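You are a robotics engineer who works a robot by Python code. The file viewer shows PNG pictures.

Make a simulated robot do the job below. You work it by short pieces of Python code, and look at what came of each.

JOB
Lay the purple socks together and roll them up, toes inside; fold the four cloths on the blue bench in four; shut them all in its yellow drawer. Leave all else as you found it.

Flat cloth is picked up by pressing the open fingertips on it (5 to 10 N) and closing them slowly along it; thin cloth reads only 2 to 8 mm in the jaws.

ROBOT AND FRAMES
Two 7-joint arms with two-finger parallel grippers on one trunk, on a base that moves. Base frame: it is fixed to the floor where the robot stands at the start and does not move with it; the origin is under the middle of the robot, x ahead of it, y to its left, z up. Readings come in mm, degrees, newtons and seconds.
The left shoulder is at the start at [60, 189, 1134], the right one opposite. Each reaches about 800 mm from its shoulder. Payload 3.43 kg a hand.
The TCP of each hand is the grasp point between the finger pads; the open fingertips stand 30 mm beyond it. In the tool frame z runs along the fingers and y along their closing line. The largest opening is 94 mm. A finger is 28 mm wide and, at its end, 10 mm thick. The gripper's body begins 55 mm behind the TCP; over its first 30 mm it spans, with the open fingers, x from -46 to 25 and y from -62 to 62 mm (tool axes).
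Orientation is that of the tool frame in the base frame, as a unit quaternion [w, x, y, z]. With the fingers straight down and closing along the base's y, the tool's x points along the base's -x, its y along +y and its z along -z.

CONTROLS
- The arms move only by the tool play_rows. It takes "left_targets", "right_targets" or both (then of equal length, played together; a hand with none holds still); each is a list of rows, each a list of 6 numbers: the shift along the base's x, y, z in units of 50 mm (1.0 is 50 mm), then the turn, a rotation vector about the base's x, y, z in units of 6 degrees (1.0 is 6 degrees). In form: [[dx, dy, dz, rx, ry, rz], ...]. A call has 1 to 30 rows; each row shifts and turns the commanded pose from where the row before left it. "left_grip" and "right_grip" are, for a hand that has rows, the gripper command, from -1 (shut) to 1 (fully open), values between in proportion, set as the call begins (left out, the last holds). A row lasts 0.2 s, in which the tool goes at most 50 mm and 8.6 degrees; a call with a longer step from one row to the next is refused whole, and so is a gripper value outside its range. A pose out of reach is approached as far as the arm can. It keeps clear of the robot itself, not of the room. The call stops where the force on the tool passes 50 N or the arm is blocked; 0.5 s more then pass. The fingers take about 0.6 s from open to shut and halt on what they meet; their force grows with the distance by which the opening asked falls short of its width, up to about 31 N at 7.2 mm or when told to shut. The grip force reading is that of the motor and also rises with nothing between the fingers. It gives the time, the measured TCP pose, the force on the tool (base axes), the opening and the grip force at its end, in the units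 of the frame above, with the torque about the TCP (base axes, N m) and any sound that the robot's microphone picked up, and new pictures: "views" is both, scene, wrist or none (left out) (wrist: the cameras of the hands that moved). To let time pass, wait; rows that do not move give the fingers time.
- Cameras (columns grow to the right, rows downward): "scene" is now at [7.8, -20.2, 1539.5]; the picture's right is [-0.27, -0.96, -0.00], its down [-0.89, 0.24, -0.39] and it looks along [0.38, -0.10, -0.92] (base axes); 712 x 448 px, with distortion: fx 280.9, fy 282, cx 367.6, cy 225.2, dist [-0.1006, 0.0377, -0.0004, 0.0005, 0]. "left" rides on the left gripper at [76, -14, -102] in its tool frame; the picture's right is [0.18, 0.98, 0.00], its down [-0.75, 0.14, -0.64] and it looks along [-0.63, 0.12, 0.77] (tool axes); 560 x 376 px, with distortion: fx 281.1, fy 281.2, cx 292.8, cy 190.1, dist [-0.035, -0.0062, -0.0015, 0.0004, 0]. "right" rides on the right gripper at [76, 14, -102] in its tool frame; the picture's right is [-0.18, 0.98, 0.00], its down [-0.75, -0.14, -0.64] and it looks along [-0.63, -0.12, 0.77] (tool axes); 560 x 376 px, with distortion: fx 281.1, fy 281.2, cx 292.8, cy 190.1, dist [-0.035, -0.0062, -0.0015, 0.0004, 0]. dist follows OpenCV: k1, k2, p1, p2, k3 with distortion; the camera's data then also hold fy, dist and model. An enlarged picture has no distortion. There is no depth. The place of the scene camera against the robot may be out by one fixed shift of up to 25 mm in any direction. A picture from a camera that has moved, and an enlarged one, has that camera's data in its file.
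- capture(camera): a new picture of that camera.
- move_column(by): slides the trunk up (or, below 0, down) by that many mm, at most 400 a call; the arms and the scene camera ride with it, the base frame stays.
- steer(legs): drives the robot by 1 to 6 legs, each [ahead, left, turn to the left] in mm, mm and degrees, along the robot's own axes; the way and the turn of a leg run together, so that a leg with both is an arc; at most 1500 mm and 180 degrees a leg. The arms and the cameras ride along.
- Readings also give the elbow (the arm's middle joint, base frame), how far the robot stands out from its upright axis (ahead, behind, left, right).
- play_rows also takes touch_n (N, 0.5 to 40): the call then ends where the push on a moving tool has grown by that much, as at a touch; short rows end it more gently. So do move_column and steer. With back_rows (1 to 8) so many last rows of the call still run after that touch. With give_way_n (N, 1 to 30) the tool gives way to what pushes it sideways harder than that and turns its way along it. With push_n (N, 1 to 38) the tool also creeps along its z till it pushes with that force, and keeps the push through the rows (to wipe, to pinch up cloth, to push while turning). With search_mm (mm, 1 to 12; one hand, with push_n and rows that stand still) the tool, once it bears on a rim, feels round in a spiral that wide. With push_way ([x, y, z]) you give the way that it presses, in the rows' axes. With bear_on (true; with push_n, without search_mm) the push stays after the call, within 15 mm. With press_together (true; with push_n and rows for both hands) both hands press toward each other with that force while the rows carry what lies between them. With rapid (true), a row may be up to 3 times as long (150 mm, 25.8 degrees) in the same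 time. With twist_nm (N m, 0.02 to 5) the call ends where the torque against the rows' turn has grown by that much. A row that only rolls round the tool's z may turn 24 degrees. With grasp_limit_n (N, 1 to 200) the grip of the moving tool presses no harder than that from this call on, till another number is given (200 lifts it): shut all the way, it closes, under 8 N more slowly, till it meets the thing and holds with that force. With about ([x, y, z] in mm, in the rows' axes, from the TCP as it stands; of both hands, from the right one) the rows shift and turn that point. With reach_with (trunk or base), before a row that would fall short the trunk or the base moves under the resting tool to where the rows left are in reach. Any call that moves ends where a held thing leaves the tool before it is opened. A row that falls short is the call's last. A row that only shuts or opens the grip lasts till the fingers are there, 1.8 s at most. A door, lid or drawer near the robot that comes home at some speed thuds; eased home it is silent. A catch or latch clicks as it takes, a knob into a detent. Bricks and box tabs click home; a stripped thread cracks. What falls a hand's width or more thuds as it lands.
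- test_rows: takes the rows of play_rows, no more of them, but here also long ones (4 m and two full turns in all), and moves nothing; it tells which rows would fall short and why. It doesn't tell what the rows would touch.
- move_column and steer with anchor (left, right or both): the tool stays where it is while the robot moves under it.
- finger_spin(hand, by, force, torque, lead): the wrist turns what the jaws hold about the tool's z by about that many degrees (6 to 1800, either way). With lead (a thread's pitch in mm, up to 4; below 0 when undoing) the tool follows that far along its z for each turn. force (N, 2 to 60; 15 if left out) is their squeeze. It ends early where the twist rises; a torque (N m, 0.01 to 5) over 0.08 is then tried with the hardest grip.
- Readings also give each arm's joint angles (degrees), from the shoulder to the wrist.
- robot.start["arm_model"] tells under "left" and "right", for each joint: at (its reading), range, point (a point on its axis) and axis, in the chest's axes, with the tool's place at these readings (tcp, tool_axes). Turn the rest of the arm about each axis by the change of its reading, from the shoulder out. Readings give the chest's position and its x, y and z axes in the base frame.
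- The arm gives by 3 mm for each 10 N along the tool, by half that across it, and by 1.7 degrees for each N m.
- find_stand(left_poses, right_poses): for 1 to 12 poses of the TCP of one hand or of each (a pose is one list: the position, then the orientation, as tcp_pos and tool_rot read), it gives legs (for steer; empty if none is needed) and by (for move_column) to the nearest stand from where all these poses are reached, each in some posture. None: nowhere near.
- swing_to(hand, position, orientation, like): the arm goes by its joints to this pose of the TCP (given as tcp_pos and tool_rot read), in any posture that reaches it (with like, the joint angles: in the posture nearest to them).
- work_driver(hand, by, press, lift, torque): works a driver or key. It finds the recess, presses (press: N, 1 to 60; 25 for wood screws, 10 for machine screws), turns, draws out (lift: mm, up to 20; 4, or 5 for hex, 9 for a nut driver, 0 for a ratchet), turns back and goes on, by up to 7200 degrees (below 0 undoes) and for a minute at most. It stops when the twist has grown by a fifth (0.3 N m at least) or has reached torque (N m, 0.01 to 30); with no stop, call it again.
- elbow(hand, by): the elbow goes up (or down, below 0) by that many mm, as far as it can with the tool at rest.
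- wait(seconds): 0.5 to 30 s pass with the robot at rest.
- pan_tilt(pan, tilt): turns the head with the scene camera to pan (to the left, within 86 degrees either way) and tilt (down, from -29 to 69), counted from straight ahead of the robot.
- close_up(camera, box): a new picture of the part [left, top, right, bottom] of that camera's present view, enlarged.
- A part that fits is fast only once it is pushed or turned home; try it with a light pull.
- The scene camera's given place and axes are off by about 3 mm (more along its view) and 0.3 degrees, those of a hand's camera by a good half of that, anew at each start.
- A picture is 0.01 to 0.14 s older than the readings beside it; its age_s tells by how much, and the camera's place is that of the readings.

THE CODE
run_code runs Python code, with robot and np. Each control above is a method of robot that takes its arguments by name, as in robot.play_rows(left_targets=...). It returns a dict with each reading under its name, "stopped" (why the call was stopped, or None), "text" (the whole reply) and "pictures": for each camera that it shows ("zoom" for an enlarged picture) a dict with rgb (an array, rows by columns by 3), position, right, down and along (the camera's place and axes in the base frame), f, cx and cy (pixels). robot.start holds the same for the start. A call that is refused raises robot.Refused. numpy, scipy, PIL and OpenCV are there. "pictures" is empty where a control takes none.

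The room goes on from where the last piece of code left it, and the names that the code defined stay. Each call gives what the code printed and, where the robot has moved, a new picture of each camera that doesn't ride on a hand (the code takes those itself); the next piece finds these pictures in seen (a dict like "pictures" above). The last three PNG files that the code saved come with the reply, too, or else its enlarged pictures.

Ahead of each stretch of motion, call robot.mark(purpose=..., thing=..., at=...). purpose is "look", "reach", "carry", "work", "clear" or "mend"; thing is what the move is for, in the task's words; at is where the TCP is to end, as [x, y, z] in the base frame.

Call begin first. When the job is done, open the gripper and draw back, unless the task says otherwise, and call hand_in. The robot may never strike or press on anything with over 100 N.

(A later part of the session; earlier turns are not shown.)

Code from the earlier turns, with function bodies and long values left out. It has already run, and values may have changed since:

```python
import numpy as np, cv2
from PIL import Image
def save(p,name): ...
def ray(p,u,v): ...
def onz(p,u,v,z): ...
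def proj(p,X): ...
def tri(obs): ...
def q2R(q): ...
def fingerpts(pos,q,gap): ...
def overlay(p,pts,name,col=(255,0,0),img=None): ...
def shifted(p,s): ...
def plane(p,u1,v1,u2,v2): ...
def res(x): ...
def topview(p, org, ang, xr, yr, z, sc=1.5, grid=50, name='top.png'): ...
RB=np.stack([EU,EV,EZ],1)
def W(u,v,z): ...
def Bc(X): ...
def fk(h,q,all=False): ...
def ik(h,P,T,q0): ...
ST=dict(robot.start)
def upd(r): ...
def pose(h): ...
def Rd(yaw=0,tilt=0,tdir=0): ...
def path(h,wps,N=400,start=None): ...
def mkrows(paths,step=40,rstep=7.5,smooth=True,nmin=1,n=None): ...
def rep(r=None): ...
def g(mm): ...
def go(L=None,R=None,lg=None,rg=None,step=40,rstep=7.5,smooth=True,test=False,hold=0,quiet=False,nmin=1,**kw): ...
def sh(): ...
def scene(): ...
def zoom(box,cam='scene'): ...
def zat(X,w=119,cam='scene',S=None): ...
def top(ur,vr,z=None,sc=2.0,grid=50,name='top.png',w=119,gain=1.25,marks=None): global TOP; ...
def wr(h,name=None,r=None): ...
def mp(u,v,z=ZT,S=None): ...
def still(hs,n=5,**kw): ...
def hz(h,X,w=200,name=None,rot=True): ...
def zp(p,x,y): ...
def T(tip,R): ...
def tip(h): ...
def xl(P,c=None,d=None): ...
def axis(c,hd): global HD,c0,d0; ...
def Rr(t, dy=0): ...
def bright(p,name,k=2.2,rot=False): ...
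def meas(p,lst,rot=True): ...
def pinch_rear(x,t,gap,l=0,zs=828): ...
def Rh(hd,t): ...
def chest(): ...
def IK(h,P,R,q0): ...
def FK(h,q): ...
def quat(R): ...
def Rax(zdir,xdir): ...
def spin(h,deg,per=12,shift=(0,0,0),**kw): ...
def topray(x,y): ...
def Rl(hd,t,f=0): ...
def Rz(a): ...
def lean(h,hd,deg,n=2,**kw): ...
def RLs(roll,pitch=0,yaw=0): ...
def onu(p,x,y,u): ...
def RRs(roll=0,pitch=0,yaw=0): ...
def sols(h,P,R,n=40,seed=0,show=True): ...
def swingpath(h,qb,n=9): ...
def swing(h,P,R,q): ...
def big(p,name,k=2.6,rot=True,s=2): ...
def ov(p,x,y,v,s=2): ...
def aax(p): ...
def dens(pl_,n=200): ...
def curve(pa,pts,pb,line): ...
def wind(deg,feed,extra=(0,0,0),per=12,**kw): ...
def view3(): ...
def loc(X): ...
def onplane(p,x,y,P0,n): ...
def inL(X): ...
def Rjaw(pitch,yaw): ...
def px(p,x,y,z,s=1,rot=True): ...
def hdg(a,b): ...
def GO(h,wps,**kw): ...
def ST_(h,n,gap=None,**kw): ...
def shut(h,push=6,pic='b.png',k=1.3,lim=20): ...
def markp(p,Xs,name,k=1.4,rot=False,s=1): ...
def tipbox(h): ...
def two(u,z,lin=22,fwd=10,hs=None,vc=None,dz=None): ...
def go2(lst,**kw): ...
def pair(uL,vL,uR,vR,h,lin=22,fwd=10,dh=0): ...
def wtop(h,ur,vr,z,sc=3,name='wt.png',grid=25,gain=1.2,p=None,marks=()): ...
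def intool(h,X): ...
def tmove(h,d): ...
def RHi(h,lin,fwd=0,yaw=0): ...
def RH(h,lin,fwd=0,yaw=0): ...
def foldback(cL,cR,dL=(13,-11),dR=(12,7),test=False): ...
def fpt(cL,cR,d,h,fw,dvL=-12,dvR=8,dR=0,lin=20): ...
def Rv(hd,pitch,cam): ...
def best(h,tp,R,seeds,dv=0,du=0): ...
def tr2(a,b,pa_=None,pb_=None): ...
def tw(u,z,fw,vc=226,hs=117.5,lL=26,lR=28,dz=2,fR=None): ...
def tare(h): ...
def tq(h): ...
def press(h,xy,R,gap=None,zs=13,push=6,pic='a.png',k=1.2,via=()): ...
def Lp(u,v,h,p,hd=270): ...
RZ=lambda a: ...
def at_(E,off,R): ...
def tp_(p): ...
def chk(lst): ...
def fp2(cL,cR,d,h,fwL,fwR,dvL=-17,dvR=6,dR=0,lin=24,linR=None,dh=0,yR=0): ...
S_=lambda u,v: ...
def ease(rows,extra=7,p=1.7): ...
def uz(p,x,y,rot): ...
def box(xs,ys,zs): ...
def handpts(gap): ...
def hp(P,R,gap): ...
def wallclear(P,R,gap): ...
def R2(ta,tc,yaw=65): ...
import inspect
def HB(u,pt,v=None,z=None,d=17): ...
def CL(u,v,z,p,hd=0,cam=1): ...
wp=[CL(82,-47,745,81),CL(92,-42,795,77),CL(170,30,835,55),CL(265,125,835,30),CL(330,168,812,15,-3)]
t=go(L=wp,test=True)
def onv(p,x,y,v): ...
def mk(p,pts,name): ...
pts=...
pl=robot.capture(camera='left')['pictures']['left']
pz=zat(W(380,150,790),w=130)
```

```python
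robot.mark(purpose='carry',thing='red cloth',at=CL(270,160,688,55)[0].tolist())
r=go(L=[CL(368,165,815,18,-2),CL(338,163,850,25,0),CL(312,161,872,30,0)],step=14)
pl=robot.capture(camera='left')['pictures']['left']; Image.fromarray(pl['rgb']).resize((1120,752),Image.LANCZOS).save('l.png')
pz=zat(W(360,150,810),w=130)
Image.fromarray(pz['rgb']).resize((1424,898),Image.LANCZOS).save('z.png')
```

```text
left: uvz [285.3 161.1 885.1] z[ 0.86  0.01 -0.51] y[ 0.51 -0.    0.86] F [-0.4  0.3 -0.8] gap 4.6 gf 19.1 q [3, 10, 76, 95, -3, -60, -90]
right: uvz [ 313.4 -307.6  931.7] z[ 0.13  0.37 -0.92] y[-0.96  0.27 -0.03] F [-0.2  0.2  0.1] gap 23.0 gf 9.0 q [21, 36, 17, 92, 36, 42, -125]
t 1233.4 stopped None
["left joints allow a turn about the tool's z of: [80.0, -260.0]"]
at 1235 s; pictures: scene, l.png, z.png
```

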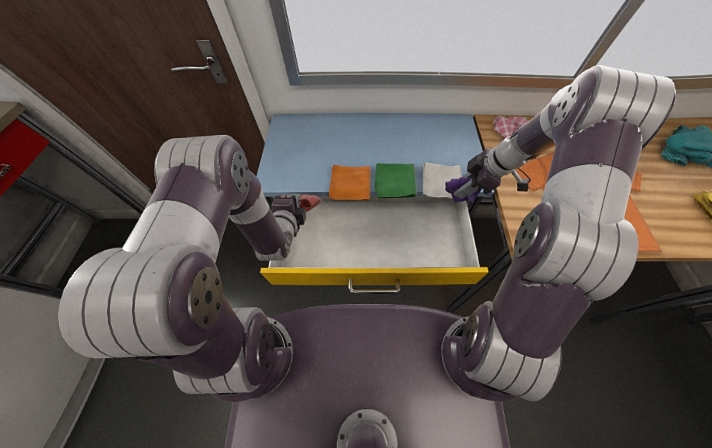

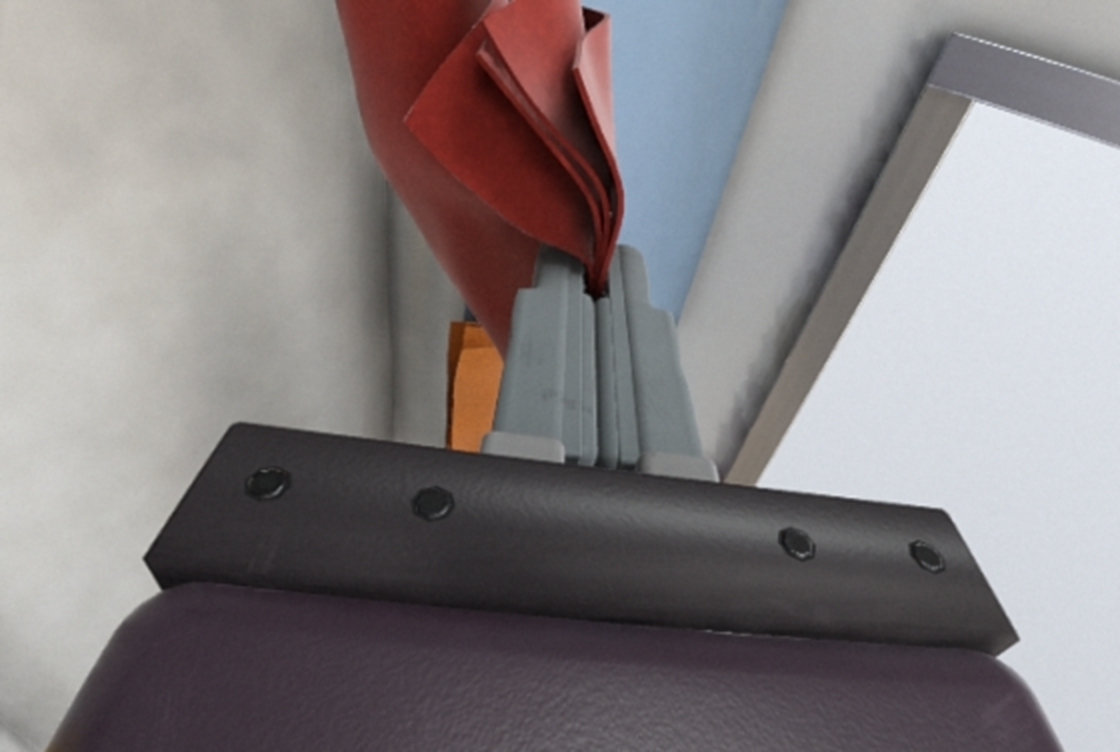

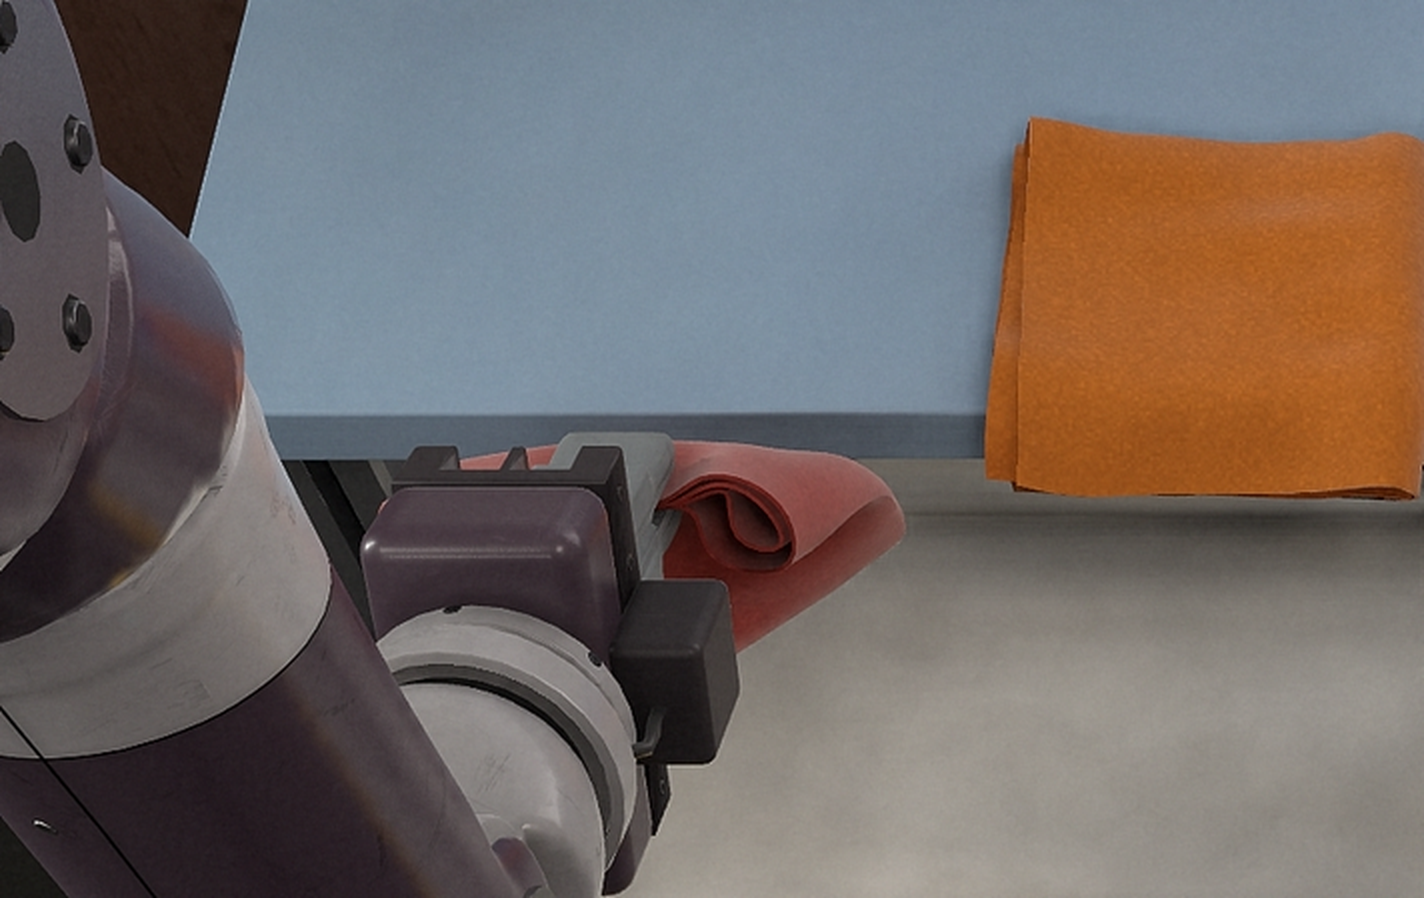

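```python
pr=robot.capture(camera='right')['pictures']['right']; Image.fromarray(pr['rgb']).resize((1120,752),Image.LANCZOS).save('r.png')
for z in (740,760,780,800): print(z,Bc(onz(pz,905/2,525/2,z)).round(),Bc(onz(pz,740/2,650/2,z)).round())
print('left near corner',[onv(pl,405/2,120/2,v) for v in (205,215,225)])
print('lower edge',[onv(pl,372/2,150/2,v) for v in (130,160,190)],[onv(pl,336/2,0,v) for v in (190,210,230)],[onv(pl,500/2,345/2,v) for v in (90,110)])
print(Bc(np.array(pl['position'])))
```

```text
740 [384. 109. 740.] [338. 156. 740.]
760 [371. 105. 760.] [326. 151. 760.]
780 [357. 101. 780.] [313. 146. 780.]
800 [343.  97. 800.] [300. 141. 800.]
left near corner [array([263.8, 205. , 850.5]), array([240.5, 215. , 873.5]), array([217.1, 225. , 896.6])]
lower edge [array([390.3, 130. , 703.3]), array([333.9, 160. , 765.3]), array([277.4, 190. , 827.2])] [array([394.2, 190. , 679.6]), array([307. , 210. , 783.6]), array([219.7, 230. , 887.6])] [array([352.2,  90. , 816.7]), array([330. , 110. , 831.4])]
[188.89456925 237.07402158 924.4       ]
at 1236 s; pictures: r.png
```

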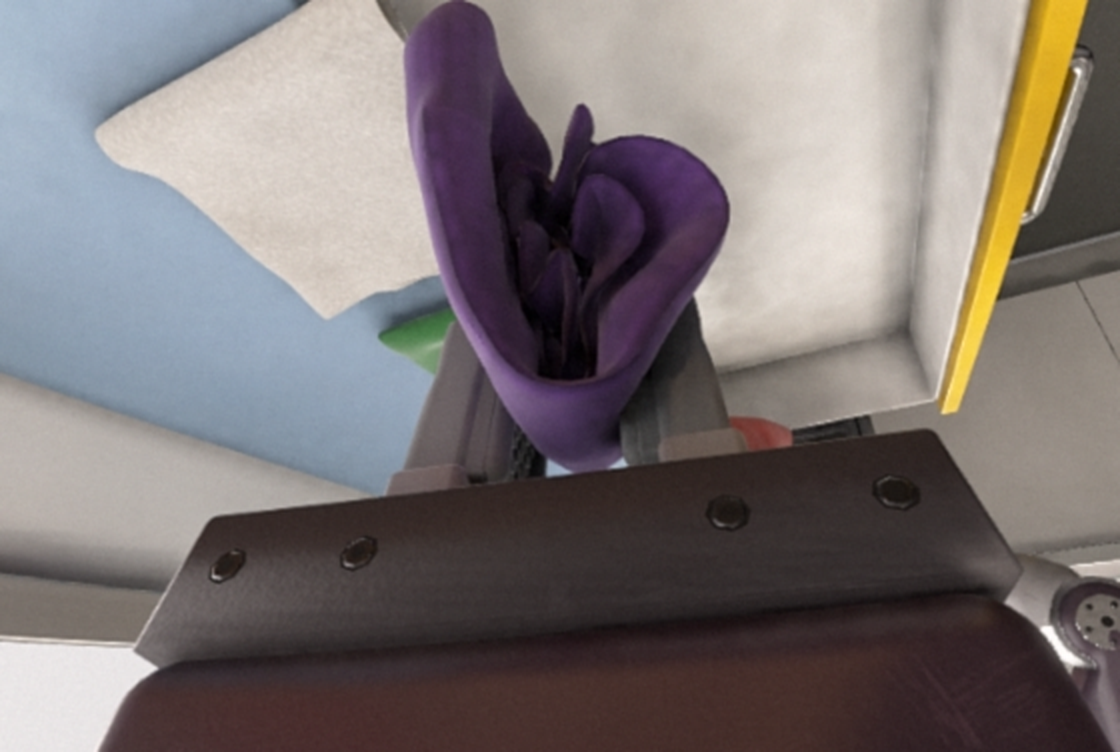

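```python
for px_ in [(790,428),(740,418),(790,445)]:
    print(px_,[onv(pr,px_[0]/2,px_[1]/2,v) for v in (100,160,215)])
p2=robot.close_up(camera='left',box=[120,0,380,175])['pictures']['zoom'];Image.fromarray(p2['rgb']).resize((1120,752),Image.LANCZOS).save('l.png')
```

```text
(790, 428) [array([293.9, 100. , 810.7]), array([297. , 160. , 788.8]), array([299.9, 215. , 768.8])]
(740, 418) [array([336.2, 100. , 791.4]), array([344.3, 160. , 767.3]), array([351.8, 215. , 745.2])]
(790, 445) [array([297. , 100. , 826.5]), array([300.5, 160. , 806.5]), array([303.7, 215. , 788.2])]
at 1236 s; pictures: l.png
```

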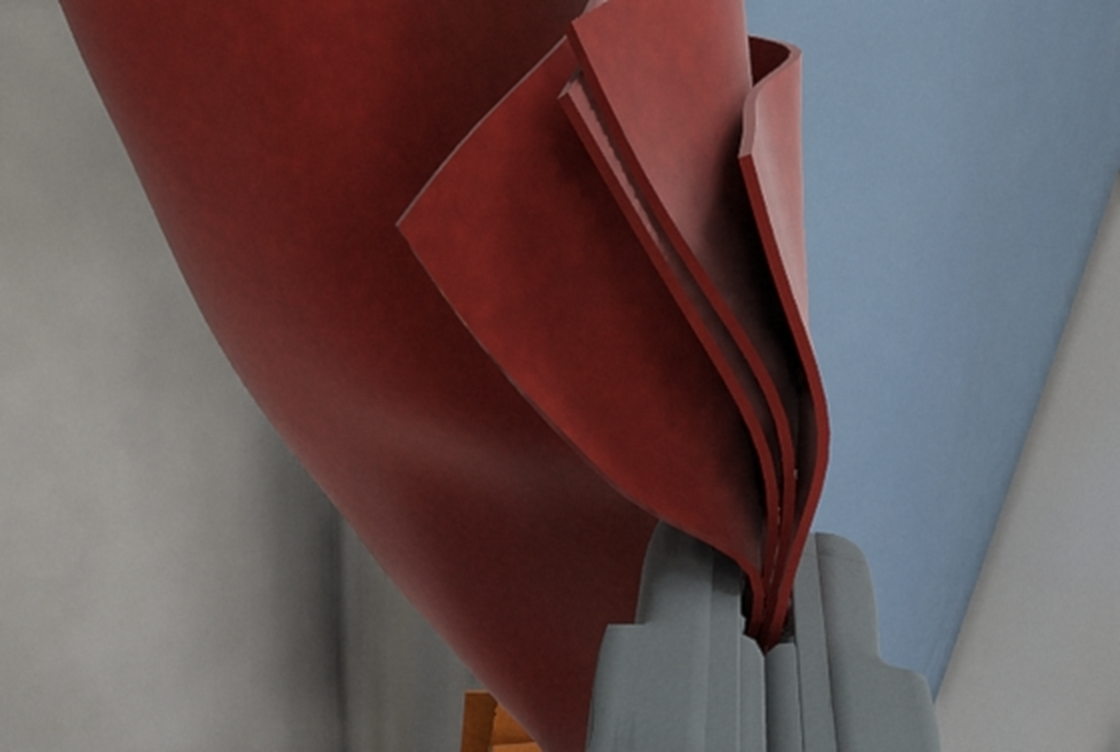

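```python
r=go(L=[CL(328,159,830,30,-5),CL(350,157,792,30,-11),CL(356,157,779,30,-12)],step=16)
def shots(h,X,w=130):
    global pl,pz
    pl=robot.capture(camera=h)['pictures'][h]; Image.fromarray(pl['rgb']).resize((1120,752),Image.LANCZOS).save('l.png')
    pz=zat(W(*X),w=w)
    Image.fromarray(pz['rgb']).resize((1424,898),Image.LANCZOS).save('z.png')
shots('left',(350,150,720))
pr=robot.capture(camera='right')['pictures']['right']; Image.fromarray(pr['rgb']).resize((1120,752),Image.LANCZOS).save('r.png')
```

```text
left: uvz [331.2 162.3 794.3] z[ 0.85 -0.18 -0.5 ] y[ 0.49 -0.1   0.87] F [-0.9  0.5 -0.1] gap 4.6 gf 19.2 q [11, 37, 73, 69, -23, -60, -89]
right: uvz [ 313.6 -307.3  931.7] z[ 0.13  0.37 -0.92] y[-0.96  0.27 -0.03] F [-0.4  0.4  0. ] gap 23.0 gf 8.5 q [21, 36, 17, 92, 36, 42, -125]
t 1238.2 stopped None
["left joints allow a turn about the tool's z of: [80.0, -260.0]"]
at 1239 s; pictures: scene, l.png, z.png, r.png
```

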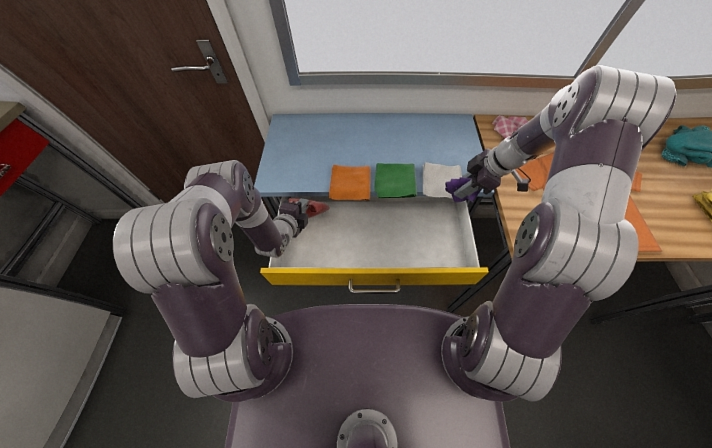

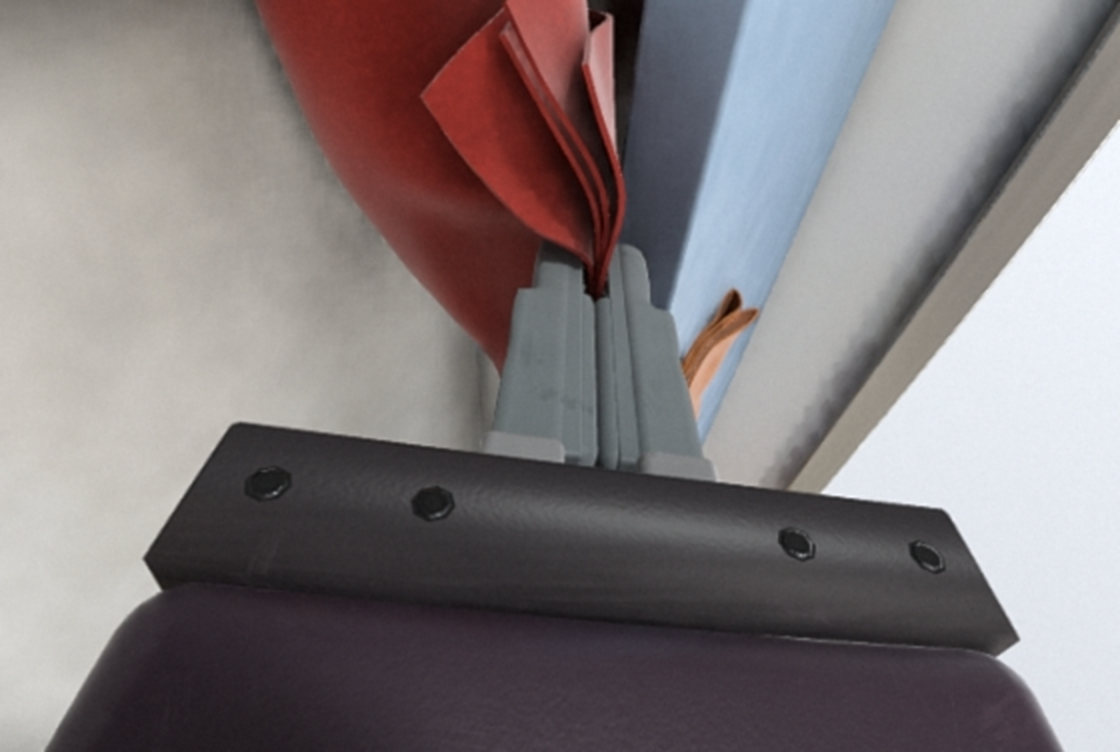

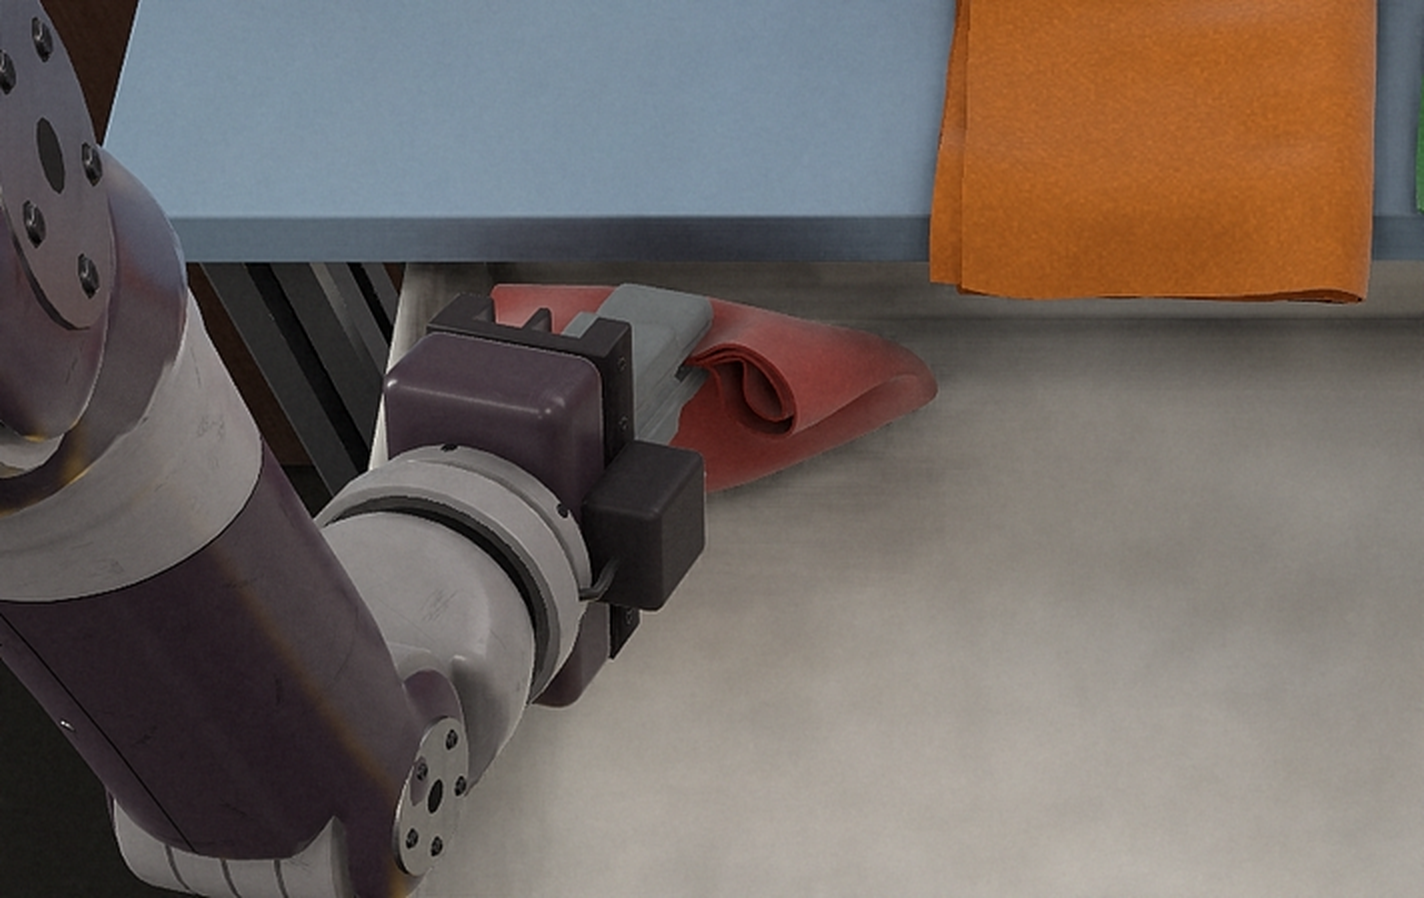

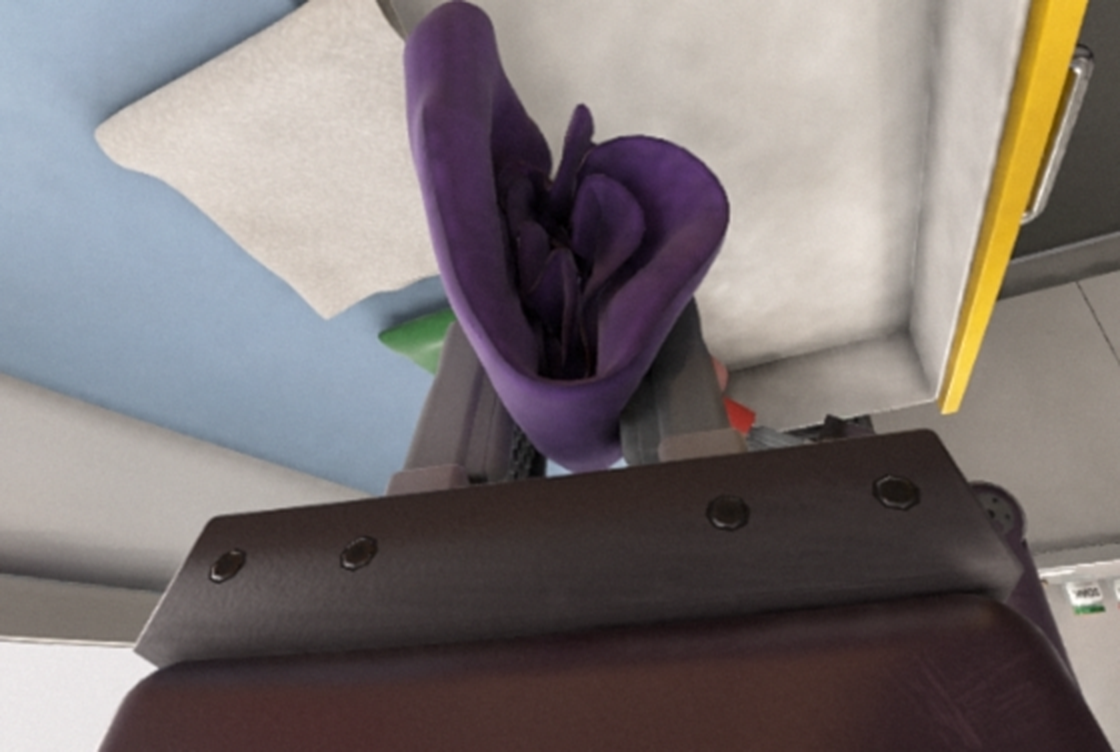

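```python
for z in (670,685): print(z,[Bc(onz(pz,a/2,b/2,z)).round().tolist() for a,b in((935,395),(830,445),(710,492))],[Bc(onz(pl,a/2,b/2,z)).round().tolist() for a,b in((258,0),(330,170),(400,262),(498,370))])
```

```text
670 [[405.0, 92.0, 670.0], [385.0, 126.0, 670.0], [367.0, 164.0, 670.0]] [[355.0, 201.0, 670.0], [363.0, 146.0, 670.0], [386.0, 92.0, 670.0], [450.0, -44.0, 670.0]]
685 [[395.0, 90.0, 685.0], [376.0, 123.0, 685.0], [358.0, 160.0, 685.0]] [[346.0, 206.0, 685.0], [353.0, 157.0, 685.0], [373.0, 107.0, 685.0], [432.0, -16.0, 685.0]]
at 1239 s; pictures: none, as the robot has not moved
```

```python
wp=[CL(339,157,766,33,-11),CL(313,157,745,41,-8),CL(287,157,722,51,-4),CL(265,157,703,60,0),CL(251,157,693,66,0)]
for p in wp:
    H=hp(p[0],p[1],20); H[-8:,:]=(p[1].apply(box((58,98),(-34,6),(-125,-85)))+p[0])@RB
    print('cam low',H[-8:][H[-8:,2].argmin()].round(),'rear',H[:-8][(H[:-8,2]<785)][:,0].min().round())
t=go(L=wp,test=True)
if 'every row' in t['text']: r=go(L=wp,step=11,rstep=4)
shots('left',(300,150,690),150)
```

```text
Traceback (most recent call last):
  File "code450", line 3, in <module>
    H=hp(p[0],p[1],20); H[-8:,:]=(p[1].apply(box((58,98),(-34,6),(-125,-85)))+p[0])@RB
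                        ~^^^^^^^
ValueError: could not broadcast input array from shape (32,3) into shape (8,3)
at 1239 s; pictures: none, as the robot has not moved
```

```python
def clr(wp,h,gap=20):
    for p in wp:
        H=hp(p[0],p[1],gap)[:-32]; C=(p[1].apply(box((58,98),(-34,6) if h=='left' else (-6,34),(-125,-85)))+p[0])@RB
        m=H[:,2]<780
        print('cam low',C[C[:,2].argmin()].round(),'rear',H[m][:,0].min().round() if m.any() else None,'low',H[:,2].min().round())
clr(wp,'left')
t=go(L=wp,test=True)
if 'every row' in t['text']: r=go(L=wp,step=11,rstep=4)
shots('left',(300,150,690),150)
```

```text
cam low [237. 236. 800.] rear 229.0 low 749.0
cam low [213. 230. 795.] rear 199.0 low 730.0
cam low [192. 222. 790.] rear 174.0 low 709.0
cam low [178. 215. 786.] rear 164.0 low 693.0
cam low [173. 215. 784.] rear 159.0 low 685.0
6 every row is in reach
left: uvz [238.  157.4 720.2] z[ 0.41 -0.   -0.91] y[ 0.91 -0.    0.41] F [-0.3  0.2 -0.2] gap 4.6 gf 18.8 q [2, 37, 68, 77, -2, -26, -90]
right: uvz [ 313.4 -307.6  931.7] z[ 0.13  0.37 -0.92] y[-0.96  0.27 -0.03] F [-0.6 -0.  -0.1] gap 23.0 gf 9.2 q [21, 36, 17, 92, 36, 42, -125]
t 1241.4 stopped None
["left joints allow a turn about the tool's z of: [80.0, -260.0]"]
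at 1242 s; pictures: scene, l.png, z.png
```

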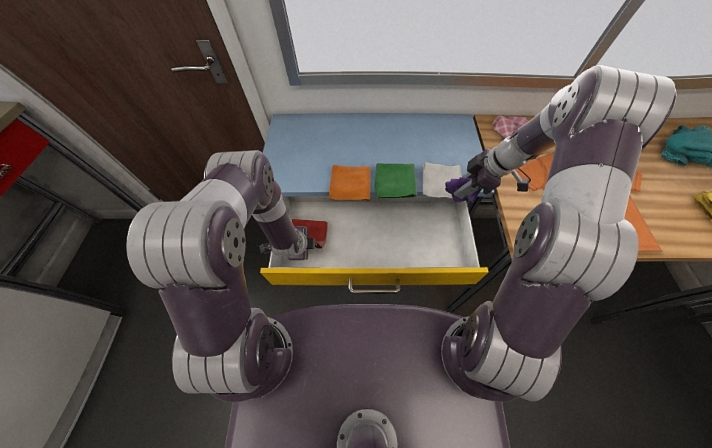

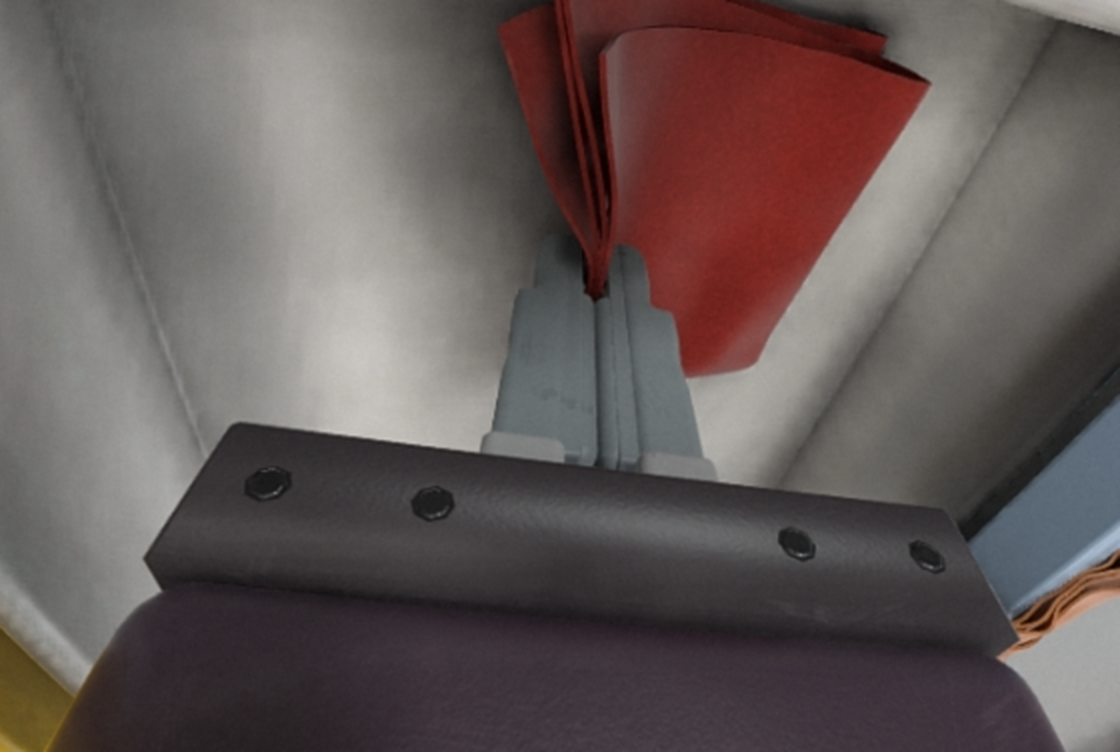

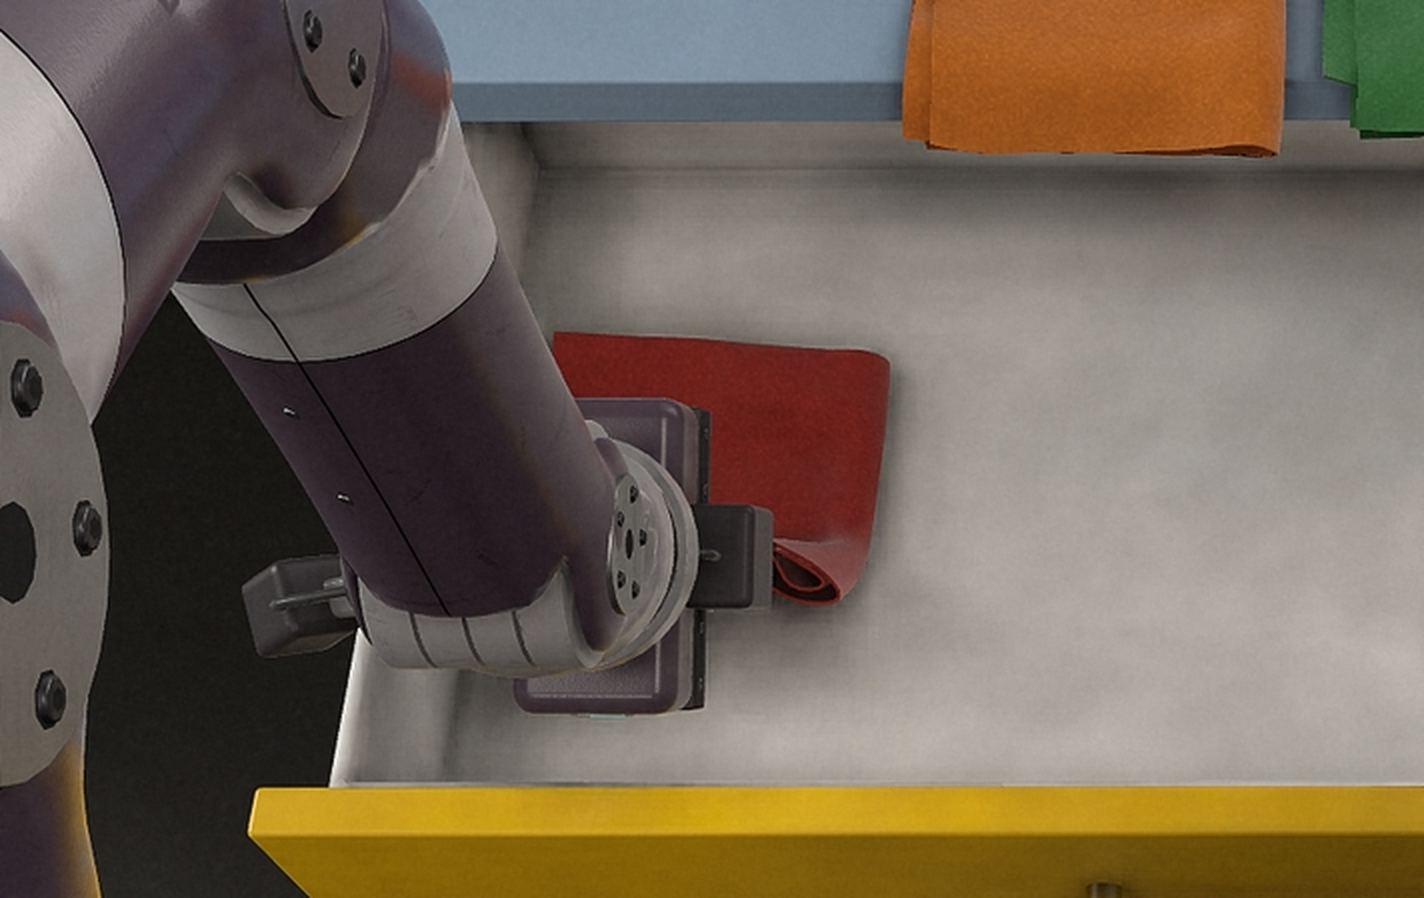

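```python
wp=[CL(245,157,720,68),CL(252,135,768,58),CL(288,65,800,34),CL(326,12,803,13)]
clr(wp,'left',50)
t=go(L=wp,test=True)
if 'every row' in t['text']:
    robot.mark(purpose='clear',thing='red cloth',at=wp[0][0].tolist())
    ST_('left',2,gap=22,quiet=True)
    go(L=wp[:1],step=14,quiet=True)
    robot.mark(purpose='reach',thing='orange cloth',at=CL(382,12,796,13)[0].tolist())
    r=go(L=wp[1:],lg=56,step=35,rstep=7)
shots('left',(330,90,720),200)
```

```text
cam low [170. 215. 814.] rear 175.0 low 707.0
cam low [162. 193. 848.] rear 198.0 low 749.0
cam low [174. 123. 836.] rear 247.0 low 771.0
cam low [206.  70. 796.] rear 212.0 low 765.0
9 every row is in reach
left: uvz [297.4  11.3 810. ] z[ 0.97  0.   -0.23] y[0.23 0.   0.97] F [-0.5  0.  -0.2] gap 56.4 gf 0.0 q [-33, 44, 77, 61, 33, -79, -88]
right: uvz [ 313.4 -308.1  931.6] z[ 0.13  0.37 -0.92] y[-0.96  0.27 -0.03] F [-0.5  0.5 -0.2] gap 23.0 gf 8.7 q [21, 36, 17, 92, 36, 42, -125]
t 1245.9 stopped None
["left joints allow a turn about the tool's z of: [80.0, -260.0]"]
at 1246 s; pictures: scene, l.png, z.png
```

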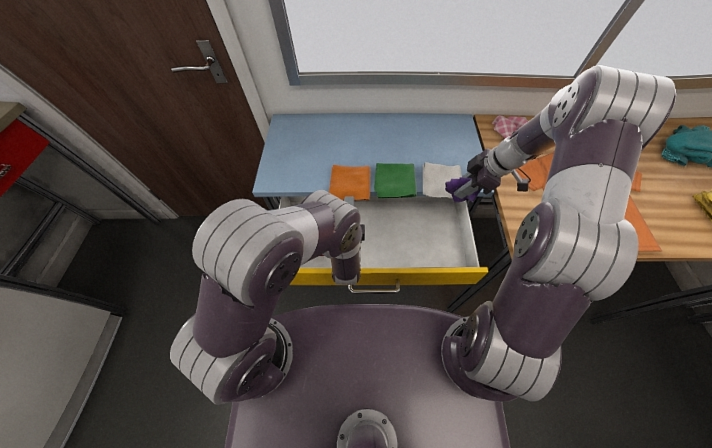

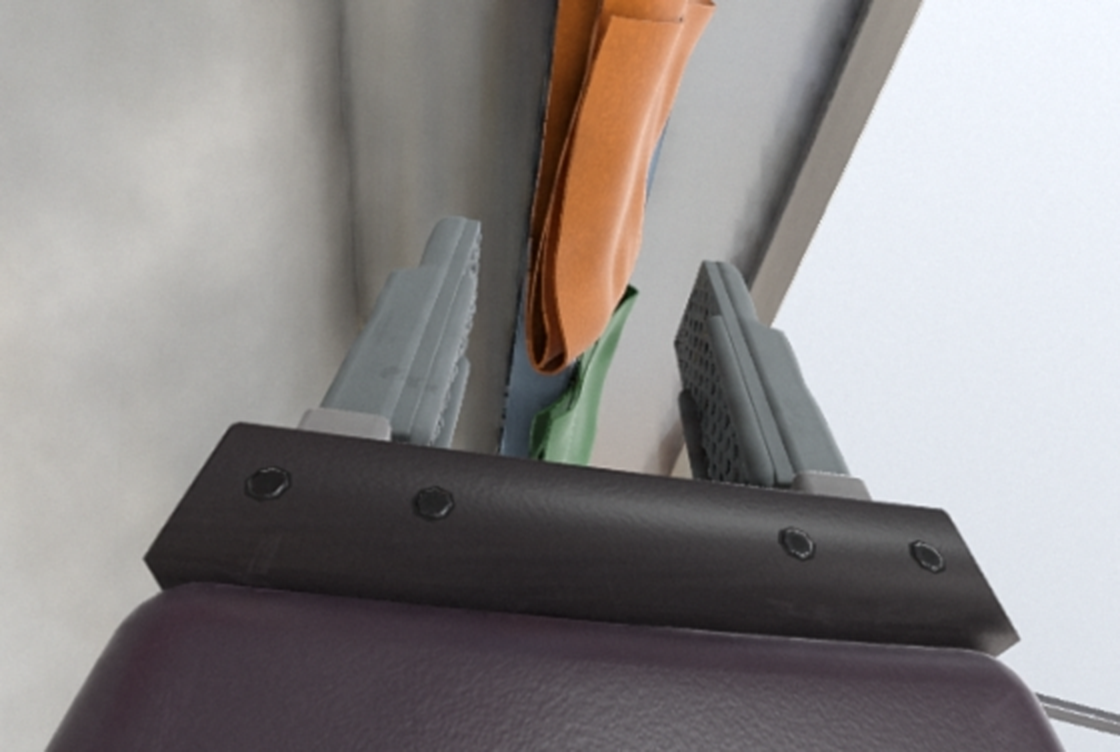

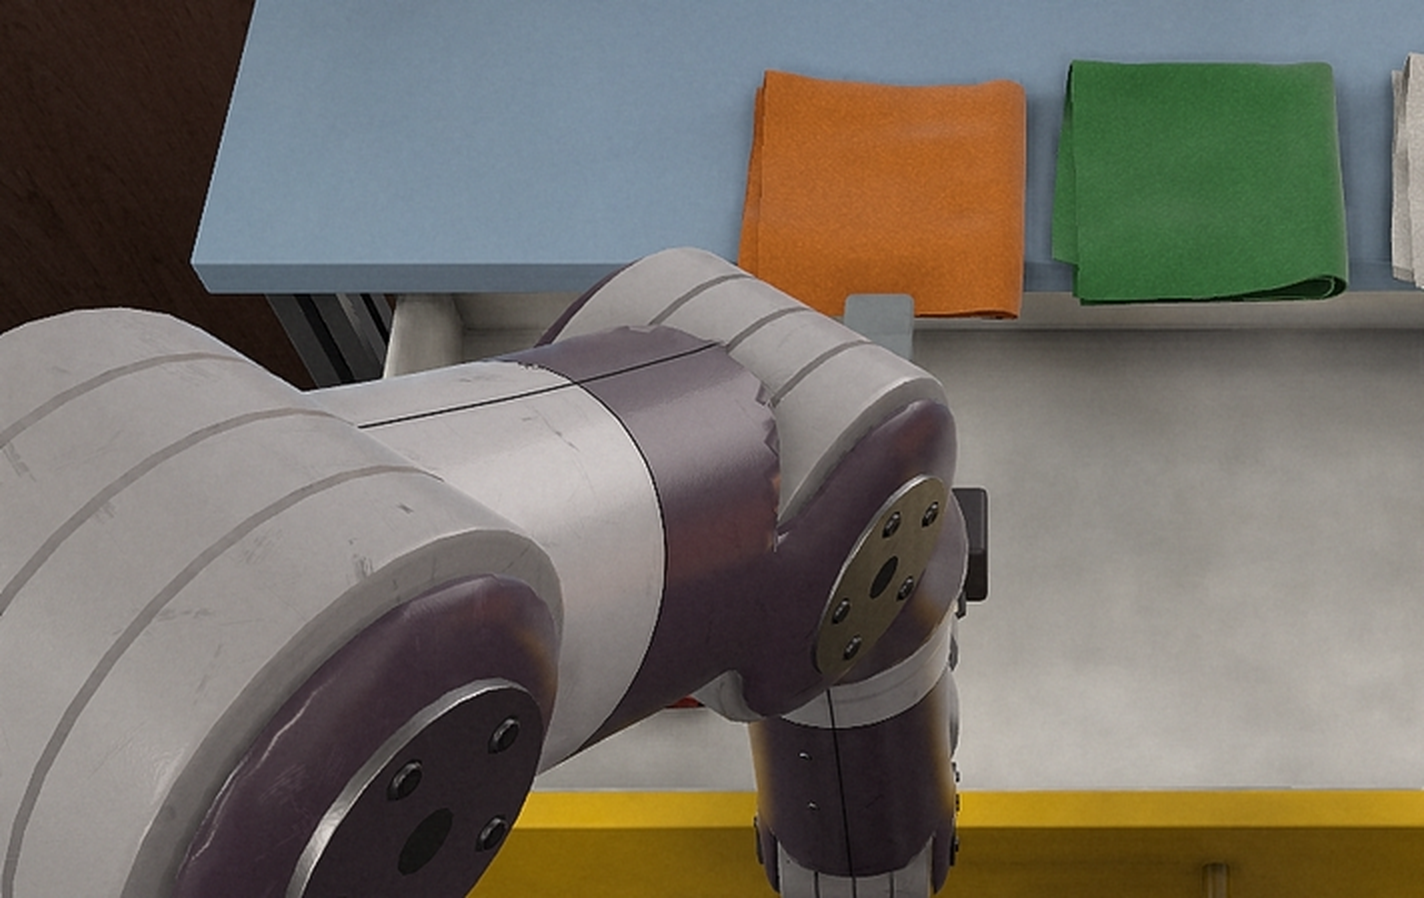

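```python
print([onv(pl,533/2,200/2,v) for v in (0,12,26)])
r=go(L=[CL(382,11,798.5,13,0)],step=16,quiet=True)
print(tip('left'),Bc(ST['left_contact_force']))
r=ST_('left',5,gap=0,grasp_limit_n=22)
shots('left',(380,0,790),130)
```

```text
[array([397.4,   0. , 766.7]), array([369.4,  12. , 773.8]), array([336.7,  26. , 782.1])]
[382.38392943  11.4124464  798.84760715] [-0.70265636  0.16209271 -0.3       ]
left: uvz [352.9  11.7 805.3] z[ 0.97 -0.   -0.22] y[ 0.22 -0.    0.97] F [-0.6  0.2 -0.3] gap 12.2 gf 16.4 q [-27, 50, 71, 55, 28, -73, -92]
right: uvz [ 313.4 -308.1  931.6] z[ 0.13  0.37 -0.92] y[-0.96  0.27 -0.03] F [-0.5  0.8  0.1] gap 23.0 gf 9.2 q [21, 36, 17, 92, 36, 42, -125]
t 1249.9 stopped None
["left joints allow a turn about the tool's z of: [80.0, -270.0]"]
at 1250 s; pictures: scene, l.png, z.png
```

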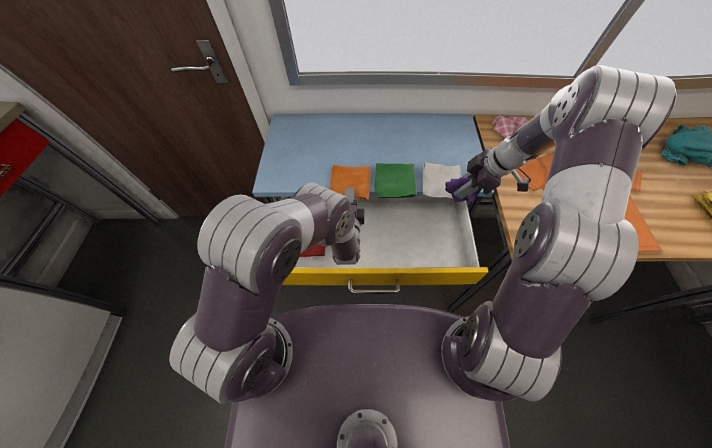

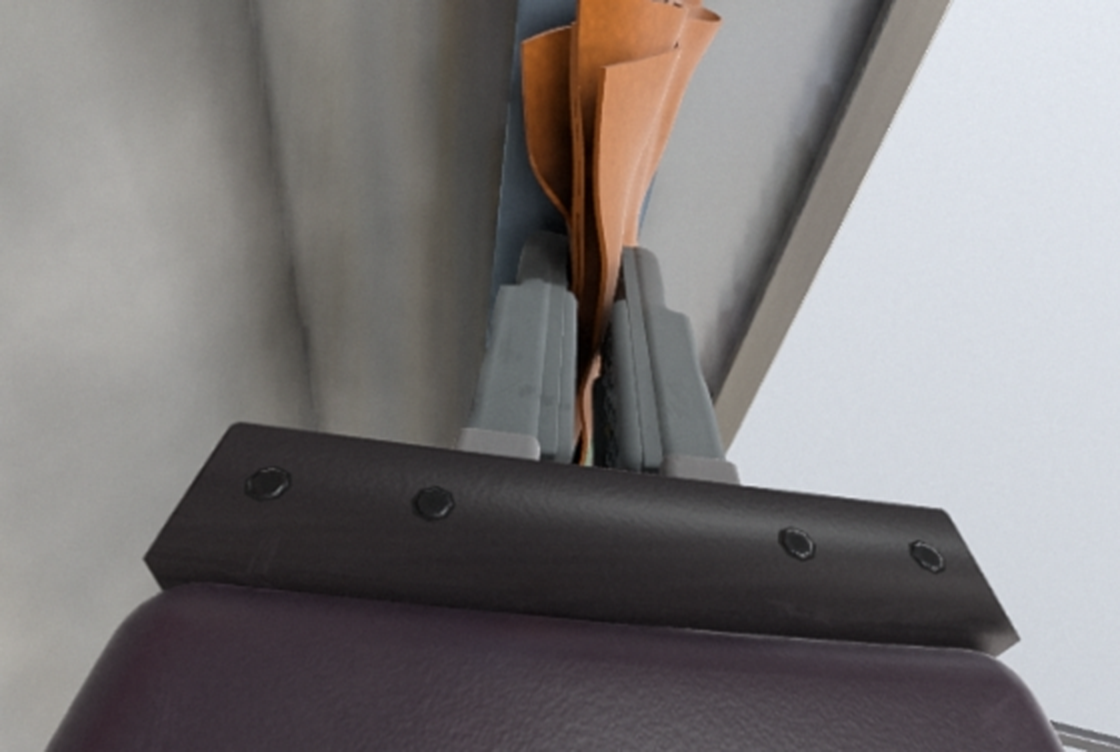

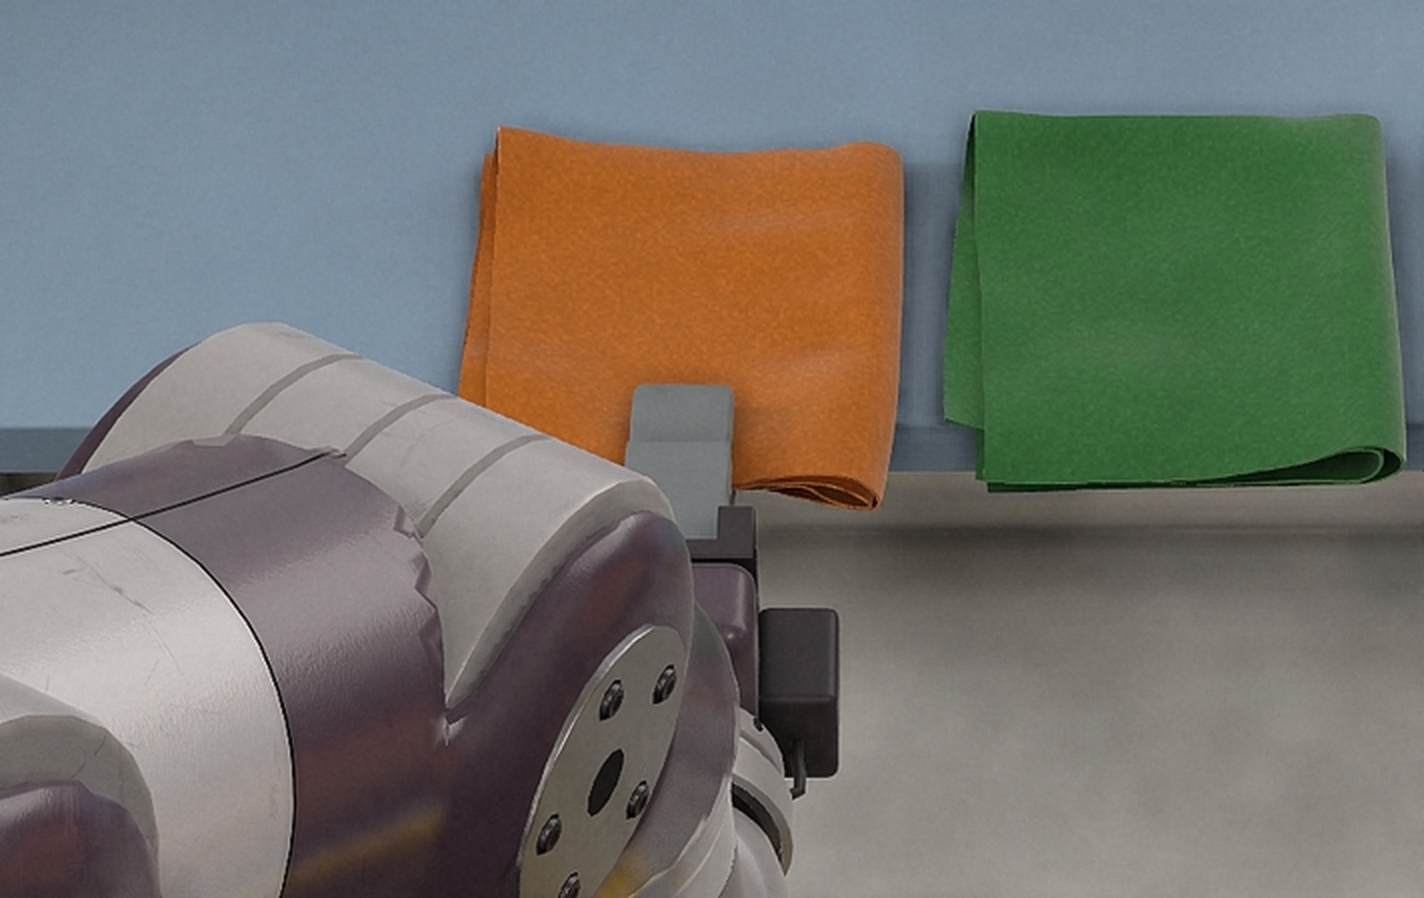

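```python
p2=robot.close_up(camera='left',box=[225,50,365,200])['pictures']['zoom'];im=Image.fromarray(np.clip(p2['rgb']*1.6,0,255).astype(np.uint8));print(im.size);im.resize((im.size[0]*2,im.size[1]*2),Image.LANCZOS).save('l.png')
print(p2.keys())
```

```text
(560, 375)
dict_keys(['position', 'right', 'down', 'along', 'f', 'cx', 'cy', 'age_s', 'rgb'])
at 1250 s; pictures: l.png
```

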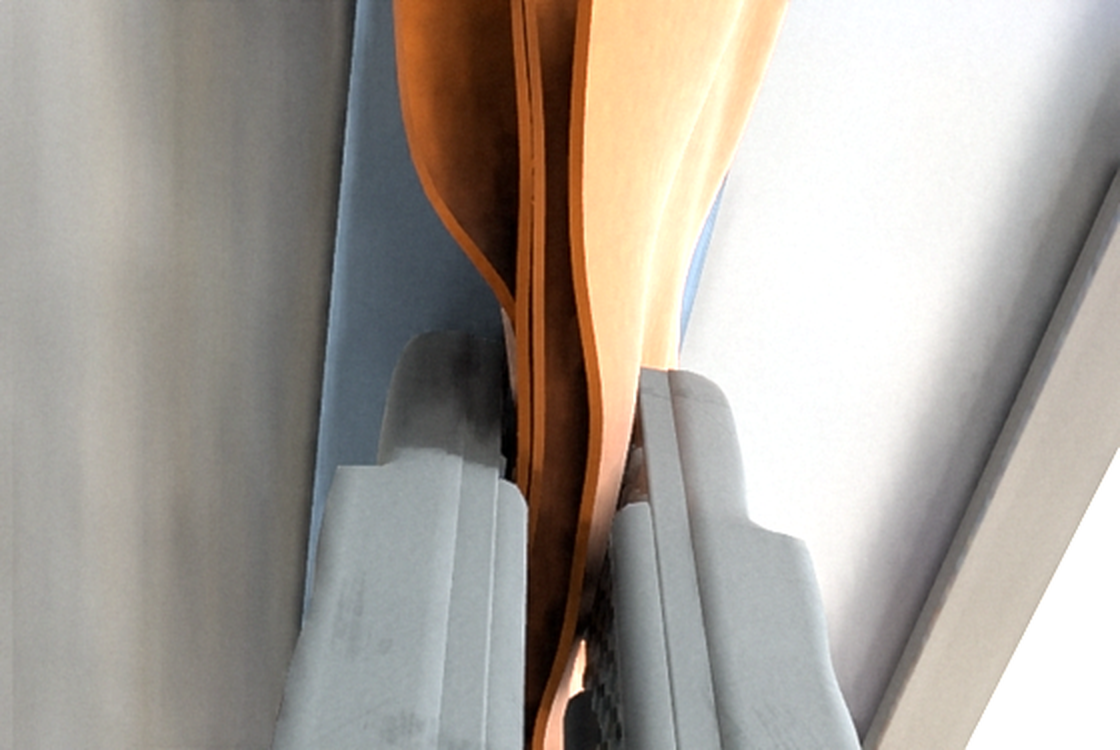

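```python
r=upd(robot.wait(seconds=0.5));rep()
p2=robot.close_up(camera='left',box=[225,50,365,200])['pictures']['zoom'];im=Image.fromarray(np.clip(p2['rgb']*1.6,0,255).astype(np.uint8));im.resize((im.size[0]*2,im.size[1]*2),Image.LANCZOS).save('l.png')
```

```text
left: uvz [352.9  11.7 805.3] z[ 0.97 -0.   -0.22] y[ 0.22 -0.    0.97] F [-0.8  0.3 -0.3] gap 12.2 gf 15.7 q [-27, 50, 71, 55, 28, -73, -92]
right: uvz [ 313.4 -308.1  931.6] z[ 0.13  0.37 -0.92] y[-0.96  0.27 -0.03] F [-0.4  0.9  0.1] gap 23.0 gf 8.5 q [21, 36, 17, 92, 36, 42, -125]
t 1250.8 stopped None
at 1251 s; pictures: scene, l.png
```

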